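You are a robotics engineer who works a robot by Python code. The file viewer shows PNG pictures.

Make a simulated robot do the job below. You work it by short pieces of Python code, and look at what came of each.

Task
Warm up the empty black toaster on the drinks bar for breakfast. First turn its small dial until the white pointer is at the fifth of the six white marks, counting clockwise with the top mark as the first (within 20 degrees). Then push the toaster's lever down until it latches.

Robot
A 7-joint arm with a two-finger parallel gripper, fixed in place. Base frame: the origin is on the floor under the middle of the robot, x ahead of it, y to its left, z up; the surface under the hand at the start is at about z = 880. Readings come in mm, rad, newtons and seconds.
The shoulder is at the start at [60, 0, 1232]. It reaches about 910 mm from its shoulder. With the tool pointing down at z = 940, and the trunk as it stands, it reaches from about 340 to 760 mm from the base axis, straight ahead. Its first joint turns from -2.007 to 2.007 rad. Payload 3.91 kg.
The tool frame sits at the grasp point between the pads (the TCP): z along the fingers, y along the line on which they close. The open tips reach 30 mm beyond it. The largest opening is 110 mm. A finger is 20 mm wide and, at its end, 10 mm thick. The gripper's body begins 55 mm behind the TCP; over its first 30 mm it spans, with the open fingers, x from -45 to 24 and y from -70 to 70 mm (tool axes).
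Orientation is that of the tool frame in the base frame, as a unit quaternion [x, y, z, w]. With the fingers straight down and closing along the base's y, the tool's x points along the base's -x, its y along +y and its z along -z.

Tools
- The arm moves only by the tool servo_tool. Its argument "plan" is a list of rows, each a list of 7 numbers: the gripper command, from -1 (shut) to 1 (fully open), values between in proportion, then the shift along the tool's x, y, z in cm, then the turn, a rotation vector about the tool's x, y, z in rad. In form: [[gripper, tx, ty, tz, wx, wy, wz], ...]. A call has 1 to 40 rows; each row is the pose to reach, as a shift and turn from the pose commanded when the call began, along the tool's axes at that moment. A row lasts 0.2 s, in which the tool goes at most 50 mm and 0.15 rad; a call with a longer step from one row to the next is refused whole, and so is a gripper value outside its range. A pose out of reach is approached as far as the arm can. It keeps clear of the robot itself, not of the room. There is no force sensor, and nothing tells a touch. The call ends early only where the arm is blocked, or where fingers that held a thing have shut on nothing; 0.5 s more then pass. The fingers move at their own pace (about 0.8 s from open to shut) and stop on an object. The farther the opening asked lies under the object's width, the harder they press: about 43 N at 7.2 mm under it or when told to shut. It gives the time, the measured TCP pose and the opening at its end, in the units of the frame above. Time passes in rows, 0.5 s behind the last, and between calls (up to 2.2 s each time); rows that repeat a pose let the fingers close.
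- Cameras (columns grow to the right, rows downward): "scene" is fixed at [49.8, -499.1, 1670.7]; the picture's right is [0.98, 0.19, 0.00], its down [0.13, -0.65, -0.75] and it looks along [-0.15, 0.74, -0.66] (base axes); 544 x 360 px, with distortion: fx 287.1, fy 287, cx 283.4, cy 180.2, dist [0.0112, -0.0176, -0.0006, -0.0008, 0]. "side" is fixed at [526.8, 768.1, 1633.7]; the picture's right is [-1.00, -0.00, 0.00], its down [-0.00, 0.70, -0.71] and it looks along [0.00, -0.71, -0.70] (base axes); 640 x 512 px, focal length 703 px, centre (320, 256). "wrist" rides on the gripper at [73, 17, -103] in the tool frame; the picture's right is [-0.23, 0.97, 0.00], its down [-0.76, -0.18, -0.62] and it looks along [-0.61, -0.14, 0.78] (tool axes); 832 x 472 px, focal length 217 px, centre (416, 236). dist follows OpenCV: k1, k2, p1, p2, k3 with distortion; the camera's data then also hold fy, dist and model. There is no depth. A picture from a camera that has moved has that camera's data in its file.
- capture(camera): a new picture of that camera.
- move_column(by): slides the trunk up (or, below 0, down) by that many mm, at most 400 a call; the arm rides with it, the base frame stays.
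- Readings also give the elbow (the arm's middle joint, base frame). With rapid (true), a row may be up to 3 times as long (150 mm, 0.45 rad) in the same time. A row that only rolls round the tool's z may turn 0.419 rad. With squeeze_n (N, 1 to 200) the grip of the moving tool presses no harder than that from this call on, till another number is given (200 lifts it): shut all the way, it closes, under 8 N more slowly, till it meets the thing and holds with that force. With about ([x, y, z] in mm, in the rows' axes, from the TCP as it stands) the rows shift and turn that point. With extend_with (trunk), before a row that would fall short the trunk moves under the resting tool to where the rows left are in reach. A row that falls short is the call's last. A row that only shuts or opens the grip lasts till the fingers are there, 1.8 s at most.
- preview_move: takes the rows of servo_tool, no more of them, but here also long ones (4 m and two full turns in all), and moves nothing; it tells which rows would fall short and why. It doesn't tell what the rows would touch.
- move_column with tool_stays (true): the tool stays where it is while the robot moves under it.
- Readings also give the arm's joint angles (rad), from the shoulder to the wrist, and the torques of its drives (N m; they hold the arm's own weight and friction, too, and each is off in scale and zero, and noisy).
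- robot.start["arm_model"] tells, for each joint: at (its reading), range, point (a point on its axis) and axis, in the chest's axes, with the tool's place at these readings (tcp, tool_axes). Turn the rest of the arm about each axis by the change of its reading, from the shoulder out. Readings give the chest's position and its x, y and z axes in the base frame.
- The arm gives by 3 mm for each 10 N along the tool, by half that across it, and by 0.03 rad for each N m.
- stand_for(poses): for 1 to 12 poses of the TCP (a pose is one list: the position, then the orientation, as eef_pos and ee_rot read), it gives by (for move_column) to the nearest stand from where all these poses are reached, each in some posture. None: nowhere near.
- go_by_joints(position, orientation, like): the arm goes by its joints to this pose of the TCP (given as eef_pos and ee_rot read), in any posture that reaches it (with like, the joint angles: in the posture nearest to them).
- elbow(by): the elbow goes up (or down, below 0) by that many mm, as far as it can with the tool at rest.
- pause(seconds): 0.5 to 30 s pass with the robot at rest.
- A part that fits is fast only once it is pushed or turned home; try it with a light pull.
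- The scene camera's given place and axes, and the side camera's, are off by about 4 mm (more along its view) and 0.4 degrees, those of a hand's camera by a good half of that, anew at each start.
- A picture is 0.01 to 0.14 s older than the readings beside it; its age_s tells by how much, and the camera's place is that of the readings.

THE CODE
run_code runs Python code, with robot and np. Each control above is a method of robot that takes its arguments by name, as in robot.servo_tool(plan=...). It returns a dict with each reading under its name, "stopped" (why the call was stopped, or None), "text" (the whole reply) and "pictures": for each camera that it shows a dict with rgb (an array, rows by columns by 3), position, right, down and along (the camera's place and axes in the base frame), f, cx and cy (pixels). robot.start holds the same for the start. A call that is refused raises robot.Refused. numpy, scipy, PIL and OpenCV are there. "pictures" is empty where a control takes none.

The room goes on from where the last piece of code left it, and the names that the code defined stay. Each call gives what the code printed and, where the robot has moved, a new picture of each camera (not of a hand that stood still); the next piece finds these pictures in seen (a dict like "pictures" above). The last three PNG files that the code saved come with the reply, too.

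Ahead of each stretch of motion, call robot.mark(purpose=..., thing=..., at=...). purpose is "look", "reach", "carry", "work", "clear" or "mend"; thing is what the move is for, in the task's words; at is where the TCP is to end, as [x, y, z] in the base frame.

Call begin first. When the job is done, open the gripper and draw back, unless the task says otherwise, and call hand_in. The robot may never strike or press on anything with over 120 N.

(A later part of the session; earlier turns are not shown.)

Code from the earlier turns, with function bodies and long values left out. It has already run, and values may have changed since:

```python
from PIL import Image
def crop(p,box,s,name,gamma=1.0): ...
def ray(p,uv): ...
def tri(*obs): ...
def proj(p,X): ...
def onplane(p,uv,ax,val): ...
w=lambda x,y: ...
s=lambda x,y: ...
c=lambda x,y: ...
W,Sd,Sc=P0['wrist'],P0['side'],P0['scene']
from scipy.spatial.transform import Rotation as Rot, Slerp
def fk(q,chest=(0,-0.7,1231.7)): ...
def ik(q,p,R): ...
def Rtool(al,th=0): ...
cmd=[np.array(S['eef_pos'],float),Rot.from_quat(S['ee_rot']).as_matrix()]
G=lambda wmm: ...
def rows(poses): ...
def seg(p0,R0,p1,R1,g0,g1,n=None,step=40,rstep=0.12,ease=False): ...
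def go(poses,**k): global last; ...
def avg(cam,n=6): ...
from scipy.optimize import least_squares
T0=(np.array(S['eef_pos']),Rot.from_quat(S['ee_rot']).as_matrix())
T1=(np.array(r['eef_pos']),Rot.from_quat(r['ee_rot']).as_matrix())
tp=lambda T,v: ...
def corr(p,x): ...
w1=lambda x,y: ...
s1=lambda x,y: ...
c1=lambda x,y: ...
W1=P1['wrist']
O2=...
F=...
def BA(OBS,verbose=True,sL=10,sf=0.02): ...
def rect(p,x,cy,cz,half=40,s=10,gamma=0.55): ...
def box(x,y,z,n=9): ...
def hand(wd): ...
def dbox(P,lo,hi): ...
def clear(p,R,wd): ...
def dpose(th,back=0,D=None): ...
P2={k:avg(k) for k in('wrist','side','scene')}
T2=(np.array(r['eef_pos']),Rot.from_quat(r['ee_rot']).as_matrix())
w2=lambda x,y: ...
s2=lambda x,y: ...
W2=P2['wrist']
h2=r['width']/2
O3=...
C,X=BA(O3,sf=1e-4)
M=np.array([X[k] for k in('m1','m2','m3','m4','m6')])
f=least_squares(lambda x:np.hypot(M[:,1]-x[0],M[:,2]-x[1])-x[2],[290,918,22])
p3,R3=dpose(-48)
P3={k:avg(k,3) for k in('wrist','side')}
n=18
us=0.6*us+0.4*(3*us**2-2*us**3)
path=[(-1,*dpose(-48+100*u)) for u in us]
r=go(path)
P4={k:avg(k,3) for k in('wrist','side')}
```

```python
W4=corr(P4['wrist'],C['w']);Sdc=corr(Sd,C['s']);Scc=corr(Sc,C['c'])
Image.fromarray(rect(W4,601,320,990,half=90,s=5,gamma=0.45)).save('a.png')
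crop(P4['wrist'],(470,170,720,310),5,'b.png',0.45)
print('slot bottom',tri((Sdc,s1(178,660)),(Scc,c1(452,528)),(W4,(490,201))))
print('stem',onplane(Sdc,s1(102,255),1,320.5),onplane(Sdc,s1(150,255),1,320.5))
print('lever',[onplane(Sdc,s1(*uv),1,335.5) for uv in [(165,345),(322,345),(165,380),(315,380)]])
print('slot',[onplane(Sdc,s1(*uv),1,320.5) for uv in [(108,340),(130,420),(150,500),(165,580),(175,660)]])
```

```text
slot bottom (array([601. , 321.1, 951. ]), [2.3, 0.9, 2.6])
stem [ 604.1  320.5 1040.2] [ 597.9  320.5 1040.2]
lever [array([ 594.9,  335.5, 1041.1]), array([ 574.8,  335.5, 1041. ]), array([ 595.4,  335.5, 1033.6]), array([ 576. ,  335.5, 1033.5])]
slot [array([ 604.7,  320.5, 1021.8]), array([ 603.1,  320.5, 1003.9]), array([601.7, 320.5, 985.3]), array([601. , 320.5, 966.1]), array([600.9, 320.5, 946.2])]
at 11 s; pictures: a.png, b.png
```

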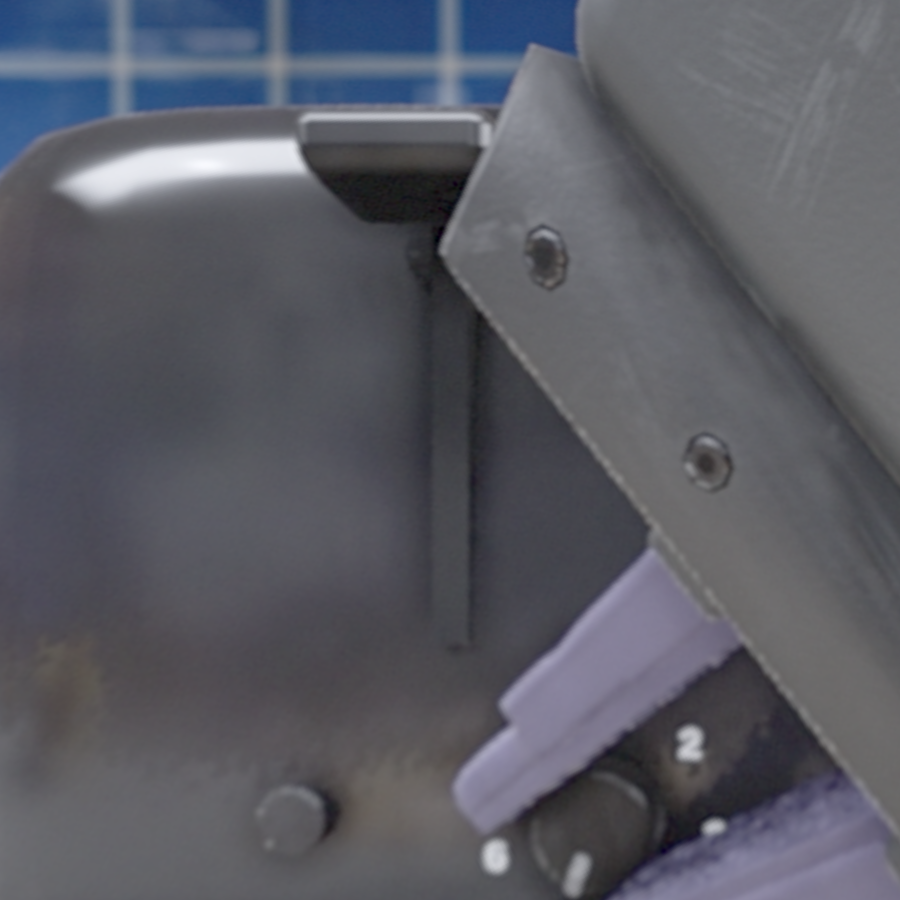

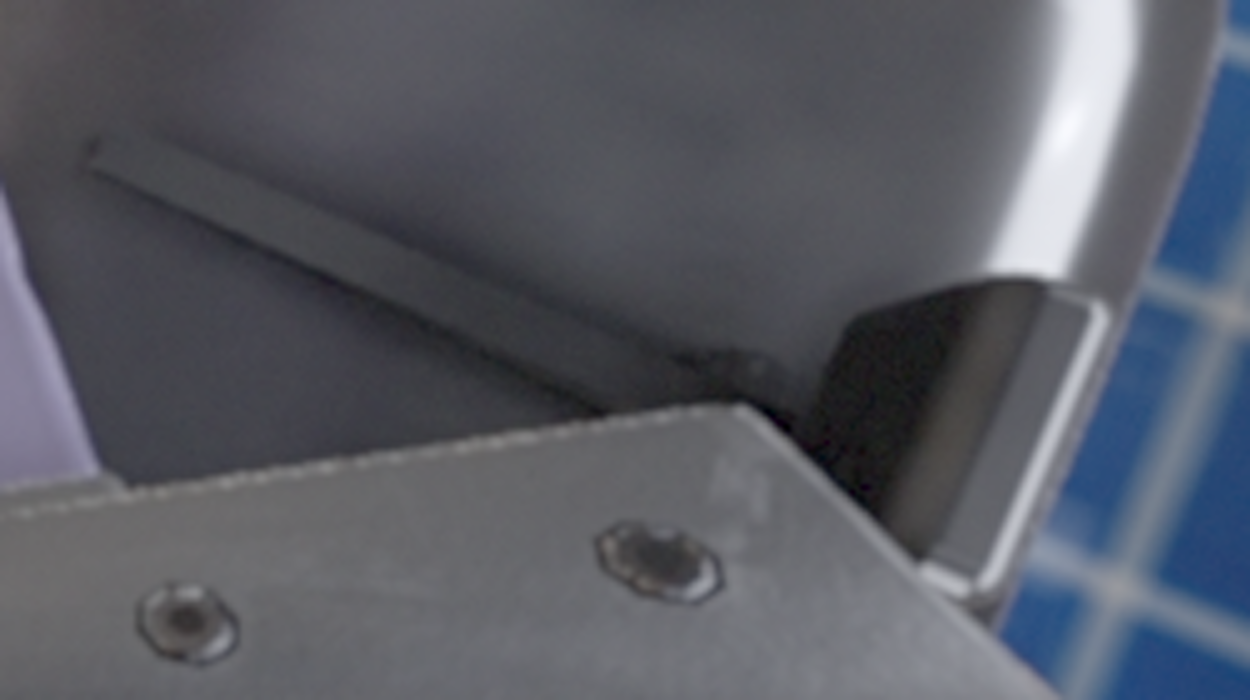

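```python
from scipy.interpolate import CubicSpline
TIP=np.array([10,0,30.])
RL=Rtool(45)
lp=lambda z,x=582.5:np.array([x,320.5,z])-RL@TIP
pb,Rb=dpose(52,20);pb=pb+[0,0,4]
out=[(G(34),cmd[0],cmd[1])]+seg(cmd[0],cmd[1],pb,Rb,G(34),G(34),n=2)
way=np.array([pb+Rb@TIP,[545,302,945],[540,313,1005],[549,319,1052],[568,320.5,1062],[582.5,320.5,1053]])
tt=np.r_[0,np.cumsum(np.linalg.norm(np.diff(way,axis=0),axis=1)**0.6)];cs=CubicSpline(tt/tt[-1],way)
sl=Slerp([0,1],Rot.from_matrix([Rb,RL]))
arc=[]
for i in range(1,12):
    u=i/11;R=sl(min(1,u/0.75)).as_matrix()
    arc.append((G(34) if i<2 else -1,cs(u)-R@TIP,R))
mins=[]
for g,p,R in arc:
    cl=clear(p,R,34);mins.append(np.min(list(cl.values()),0));print((p+R@TIP).round(),mins[-1])
assert np.min(mins)>=5
robot.mark(purpose='clear',thing="toaster's dial",at=pb.round().tolist())
r=go(out)
robot.mark(purpose='reach',thing="toaster's lever",at=arc[-1][1].round().tolist())
r=go(arc)
P5={k:avg(k,3) for k in('wrist','side','scene')}
crop(P5['side'],(225,300,325,420),8,'a.png',0.6)
Image.fromarray(rect(corr(P5['wrist'],C['w']),588,289.7,917.5)).save('b.png')
crop(P5['wrist'],(350,130,490,270),7,'c.png',0.5)
```

```text
[552. 300. 926.] [27 33 29 53 50]
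[546. 301. 942.] [45 51 35 46 59]
[542. 305. 960.] [65 75 39 37 70]
[540. 308. 979.] [87 99 41 32 83]
[ 540.  312. 1000.] [110 120  42  20  97]
[ 540.  315. 1020.] [133 139  42  18 112]
[ 543.  317. 1038.] [155 158  39  17 125]
[ 550.  319. 1053.] [172 177  33  22 135]
[ 561.  320. 1061.] [181 190  22  20 139]
[ 573.  321. 1061.] [181 190  10  16 137]
[ 582.  320. 1053.] [173 182   0   8 127]
Traceback (most recent call last):
  File "code15", line 18, in <module>
    assert np.min(mins)>=5
           ^^^^^^^^^^^^^^^
AssertionError
at 11 s; pictures: none, as the robot has not moved
```

```python
robot.mark(purpose='clear',thing="toaster's dial",at=pb.round().tolist())
r=go(out)
assert not r['stopped'] and r['width']>30
robot.mark(purpose='reach',thing="toaster's lever",at=arc[-1][1].round().tolist())
r=go(arc)
P5={k:avg(k,3) for k in('wrist','side','scene')}
crop(P5['side'],(225,300,325,420),8,'a.png',0.6)
Image.fromarray(rect(corr(P5['wrist'],C['w']),588,289.7,917.5)).save('b.png')
crop(P5['wrist'],(350,130,490,270),7,'c.png',0.5)
```

```text
time_s: 12.0
eef_pos: [549.2, 274.9, 933.2]
ee_rot: [0.145, 0.849, 0.414, 0.293]
width: 34.3
joint angles: [-0.597, 1.203, -0.248, 2.025, -0.377, -1.213, 1.335]
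joint torques: [2.65, -19.54, -2.58, -2.89, 0.27, -1.25, 0.08]
elbow: [375.4, 203.5, 1340.4]
joints allow a turn about the tool's z of: [3.84, -2.793]
trunk travel left (down, up): [-817.0, 173.0]
chest position: [1.0, -0.8, 1232.4]
chest axes: [[1.0, 0.0, -0.0001], [0.0, 1.0, -0.0002], [0.0001, 0.0002, 1.0]]
err [-1.3 -1.2  0.7] [ 0.001  0.001 -0.005]
time_s: 14.6
eef_pos: [567.6, 321.0, 1082.3]
ee_rot: [0.0, 0.924, -0.001, 0.382]
width: 0.0
joint angles: [-1.241, 0.941, -0.757, 1.854, 0.019, -0.047, 0.883]
joint torques: [2.25, -19.14, -6.41, -5.01, 0.05, -0.77, 0.03]
elbow: [188.8, 303.5, 1437.9]
joints allow a turn about the tool's z of: [3.665, -5.76]
trunk travel left (down, up): [-817.0, 173.0]
chest position: [1.2, -0.8, 1232.9]
chest axes: [[1.0, 0.0, -0.0003], [0.0, 1.0, -0.0002], [0.0003, 0.0002, 1.0]]
err [-0.8  0.5  1. ] [-0.002  0.001 -0.001]
at 15 s; pictures: scene, wrist, side, a.png, b.png, c.png
```

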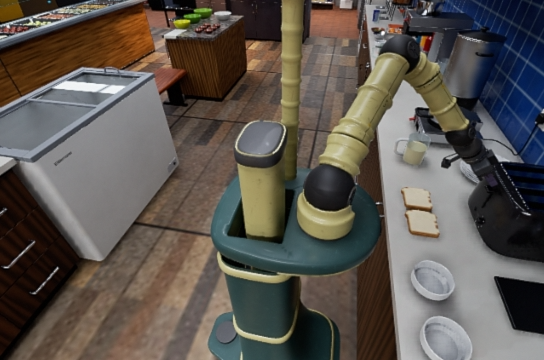

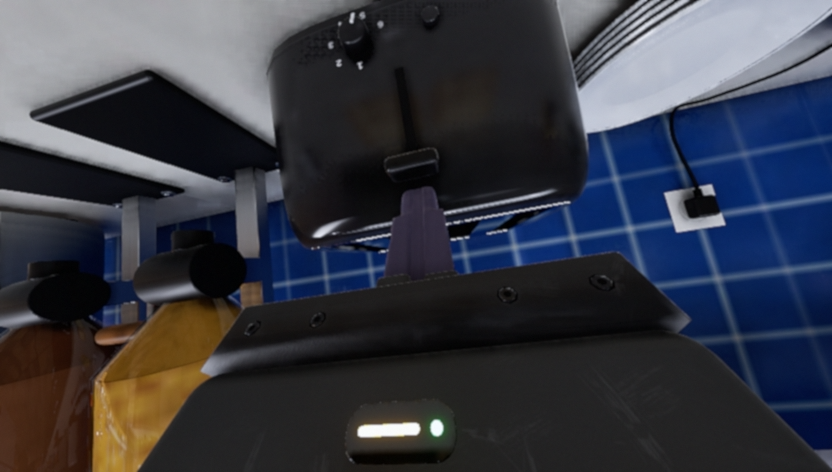

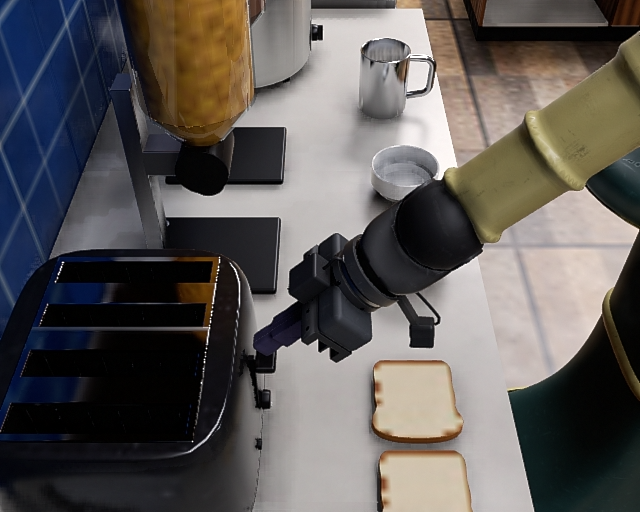

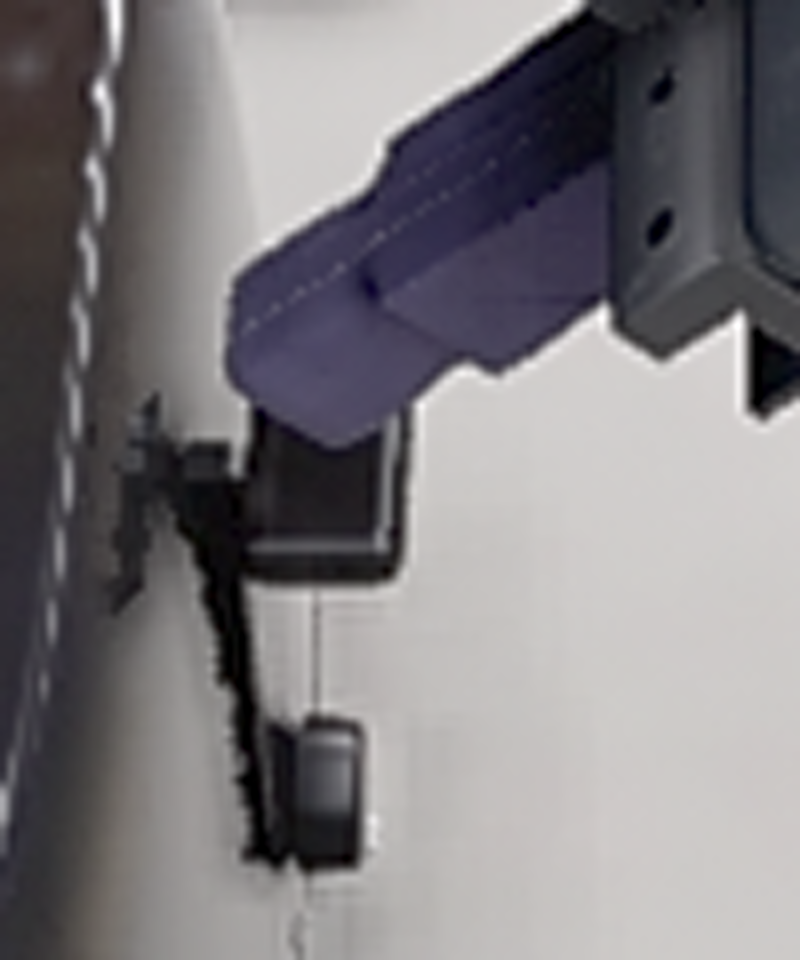

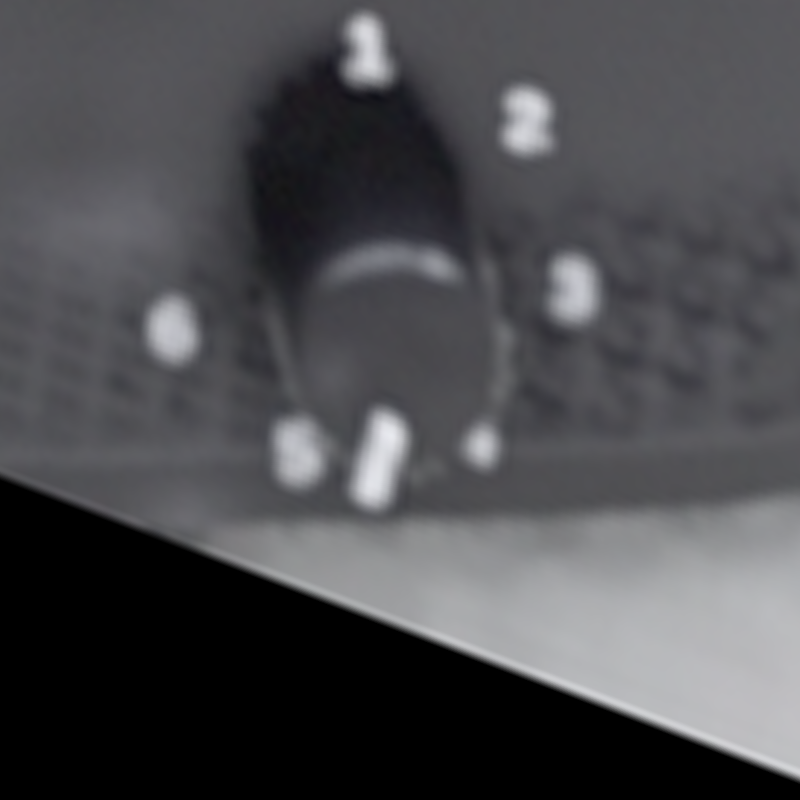

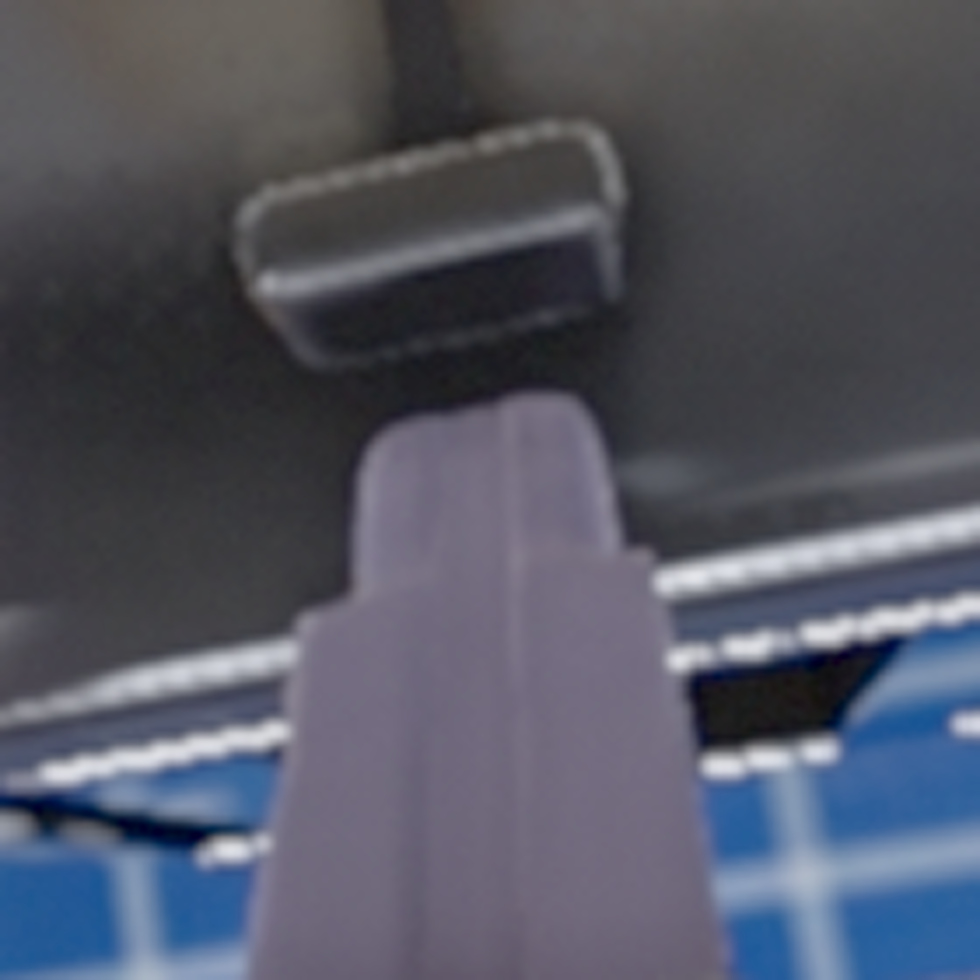

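```python
tau0=np.array(r['joint torques'])
def force(r):
    q=np.array(r['joint angles']);p0,R0,_=fk(q);J=np.zeros((3,7))
    for j in range(7):
        qq=q.copy();qq[j]+=1e-4;p1,R1_,_=fk(qq);J[:,j]=((p1+R1_@TIP)-(p0+R0@TIP))/1e-4/1000
    wt=1/np.array([.7,1.2,.7,.8,.3,.3,.3]);d=np.array(r['joint torques'])-tau0
    return np.linalg.lstsq(J.T*wt[:,None],d*wt,rcond=None)[0].round(1)
robot.mark(purpose='work',thing="toaster's lever",at=lp(965).round().tolist())
r=go(seg(cmd[0],cmd[1],lp(976),RL,-1,-1,n=9,ease=True))
print(force(r))
P6={k:avg(k,3) for k in('wrist','side')}
crop(P6['side'],(225,320,325,440),8,'a.png',0.6)
crop(P6['wrist'],(330,90,490,230),7,'c.png',0.5)
```

```text
time_s: 16.7
eef_pos: [568.0, 319.9, 1006.3]
ee_rot: [0.0, 0.924, 0.0, 0.383]
width: 0.0
joint angles: [-1.216, 1.108, -0.716, 1.829, 0.086, -0.164, 0.92]
joint torques: [2.9, -20.42, -6.91, -4.4, 0.16, -0.65, 0.1]
elbow: [206.8, 330.8, 1379.3]
joints allow a turn about the tool's z of: [4.712, -4.538]
trunk travel left (down, up): [-817.0, 173.0]
chest position: [1.1, -0.8, 1232.9]
chest axes: [[1.0, 0.0, -0.0003], [0.0, 1.0, -0.0002], [0.0003, 0.0002, 1.0]]
err [-0.4 -0.6  2. ] [ 0. -0.  0.]
[-1.2 -1.4  2.3]
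at 17 s; pictures: scene, wrist, side, a.png, c.png
```

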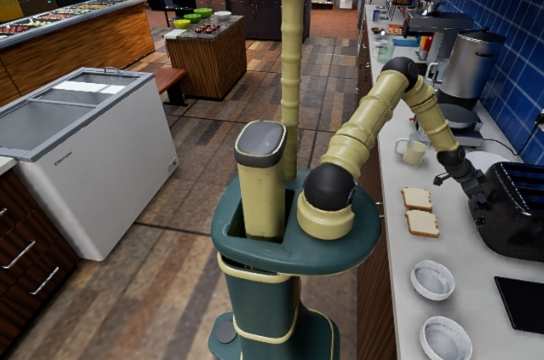

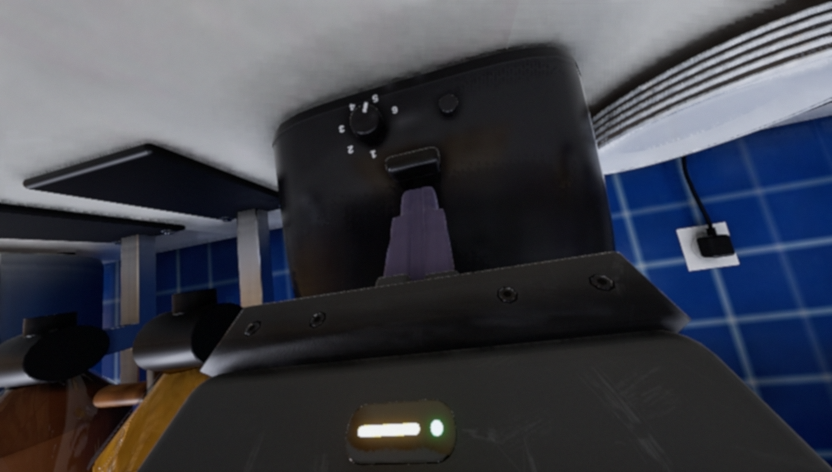

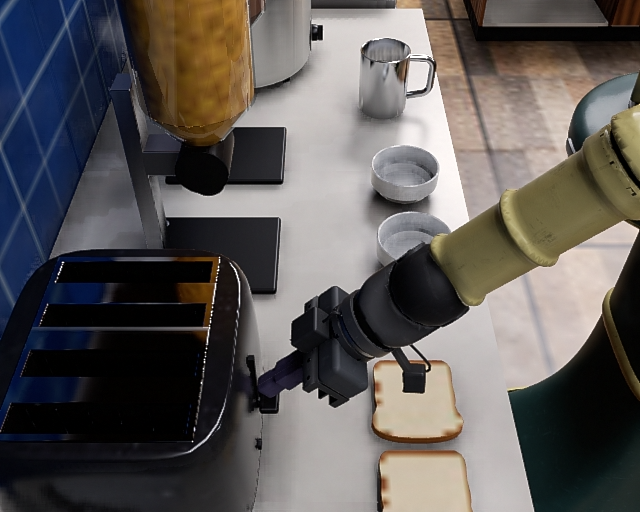

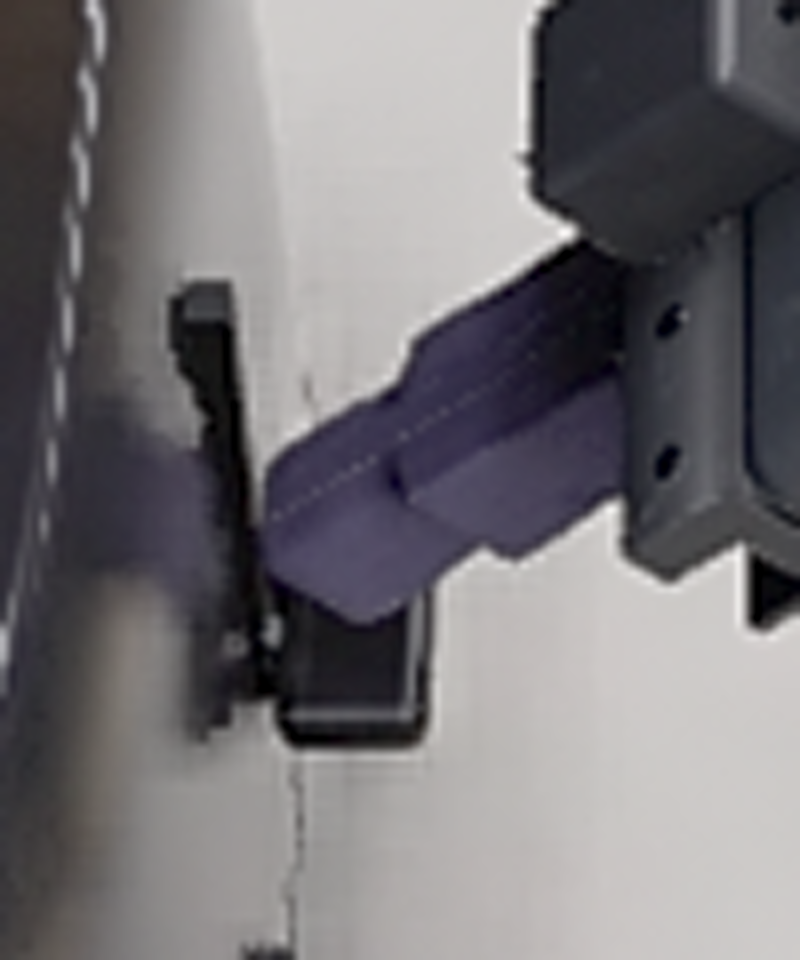

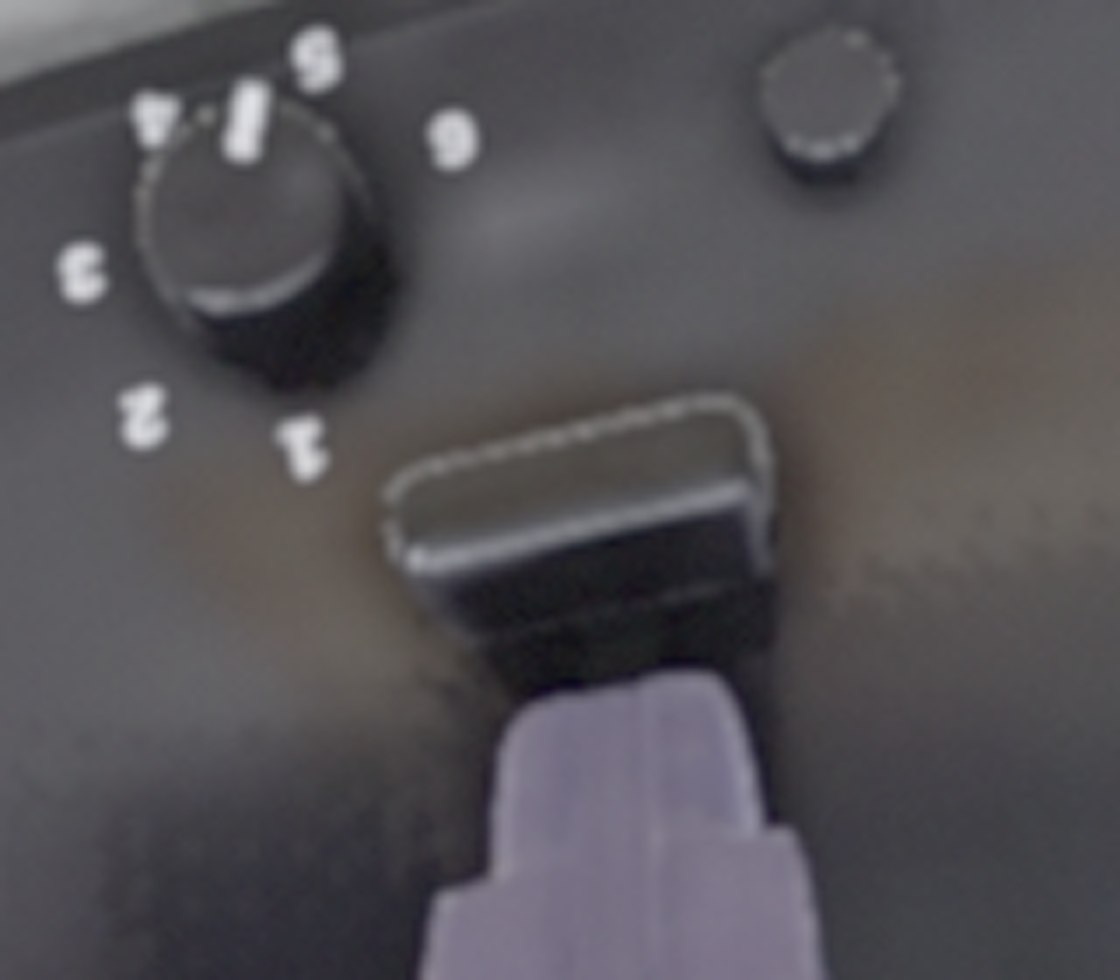

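```python
pa=cmd[0].copy();pe=pa+[-100,0,100]
path=seg(pa,RL,pe,RL,-1,-1,n=7,ease=True)
path=[(-1 if i<1 else 1,p,R) for i,(g,p,R) in enumerate(path)]
robot.mark(purpose='clear',thing="toaster's lever",at=pe.round().tolist())
r=go(path,squeeze_n=200)
P7={k:avg(k,2) for k in('wrist','side','scene')}
W7=corr(P7['wrist'],C['w'])
crop(P7['side'],(225,330,305,460),7,'a.png',0.6)
Image.fromarray(rect(W7,588,305,940,half=60,s=8)).save('b.png')
crop(P7['scene'],(450,170,510,240),12,'c.png',0.5)
```

```text
time_s: 18.6
eef_pos: [466.8, 318.7, 1107.2]
ee_rot: [-0.001, 0.925, 0.001, 0.381]
width: 109.8
joint angles: [-1.543, 0.848, -0.901, 2.119, 0.122, -0.08, 0.881]
joint torques: [2.25, -15.52, -6.51, -4.95, 0.2, -0.71, 0.0]
elbow: [97.7, 304.3, 1471.8]
joints allow a turn about the tool's z of: [3.491, -5.76]
trunk travel left (down, up): [-817.0, 173.0]
chest position: [1.1, -0.8, 1232.9]
chest axes: [[1.0, 0.0, -0.0002], [0.0, 1.0, -0.0002], [0.0002, 0.0002, 1.0]]
err [-1.6 -1.8  2.9] [0.001 0.004 0.003]
at 19 s; pictures: scene, wrist, side, a.png, b.png, c.png
```

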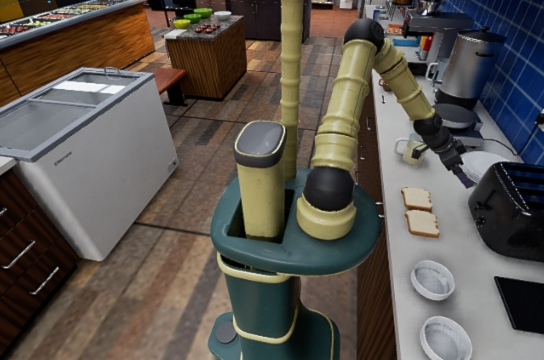

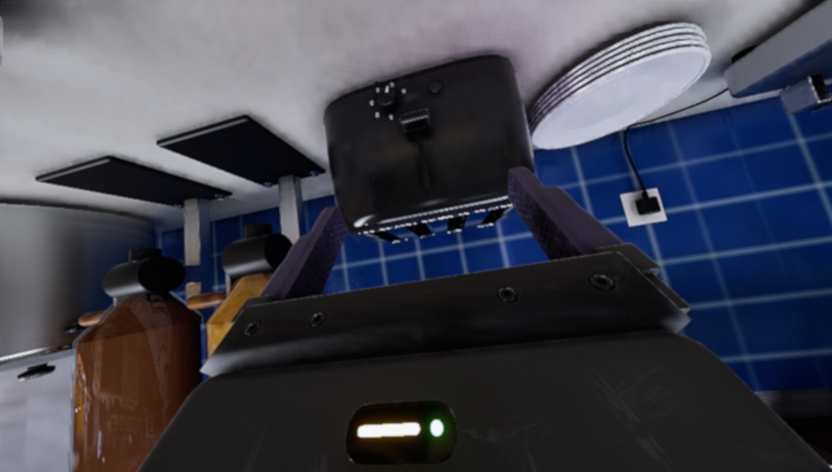

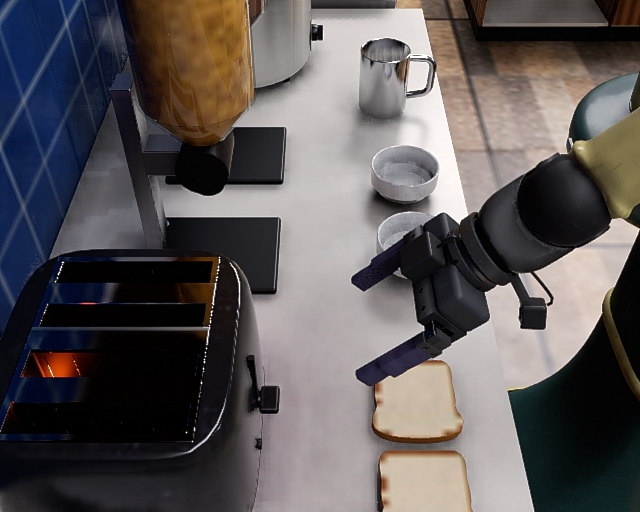

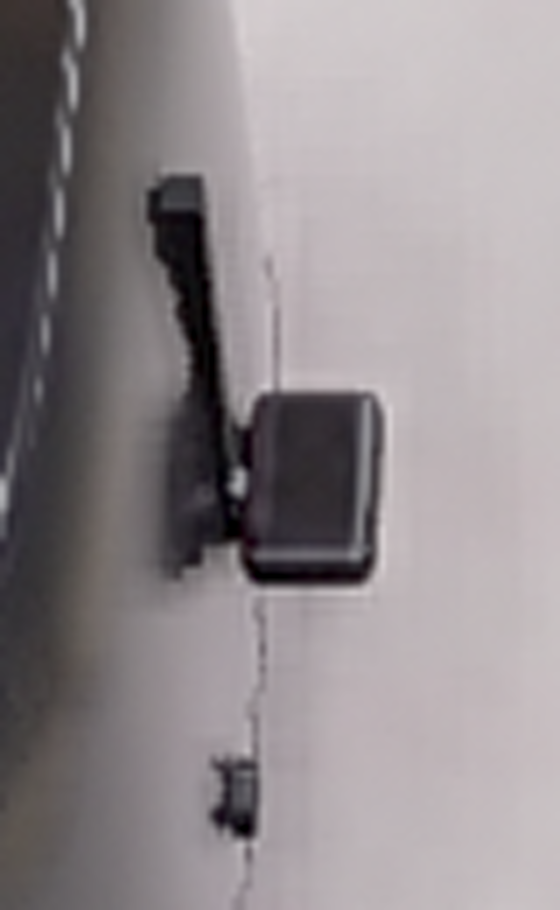

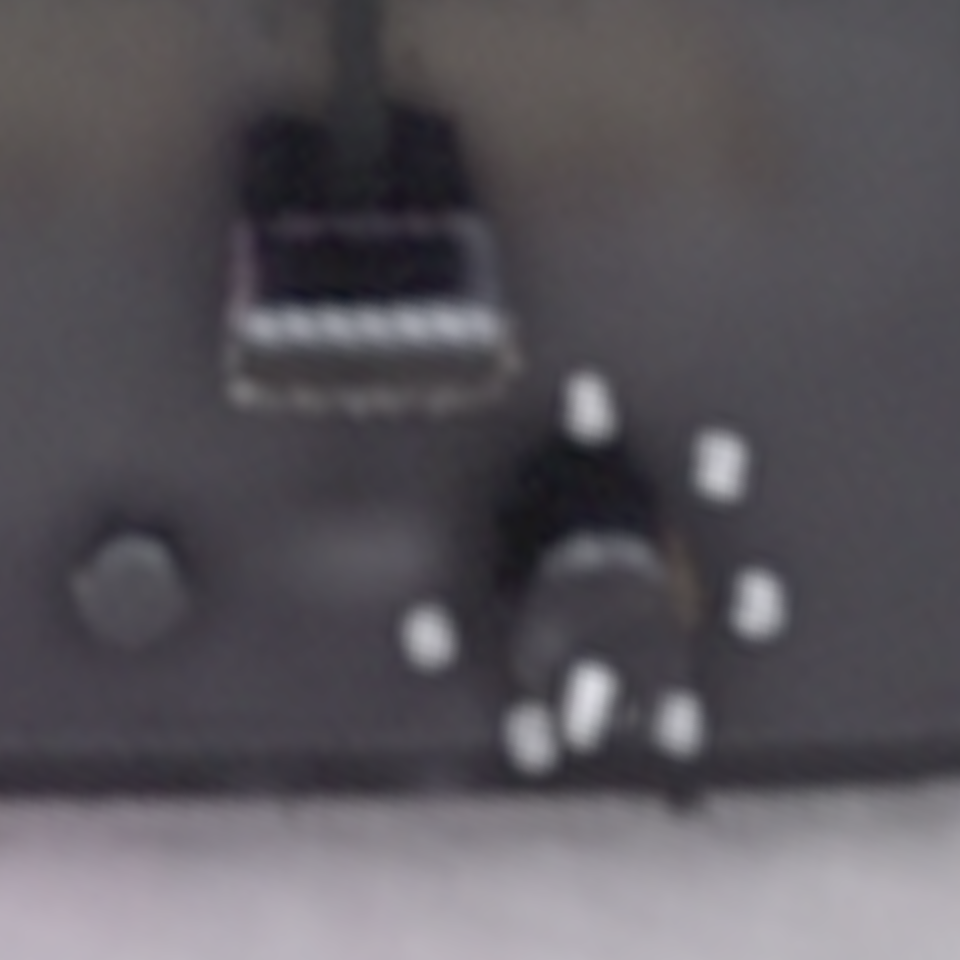

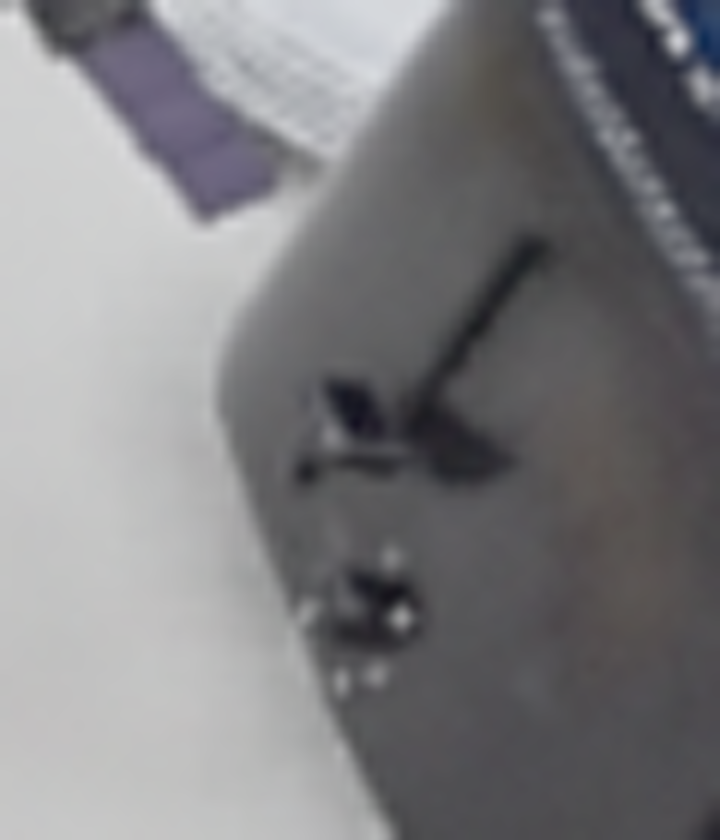

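Request:
hand_in()

```text
Handed in.
```

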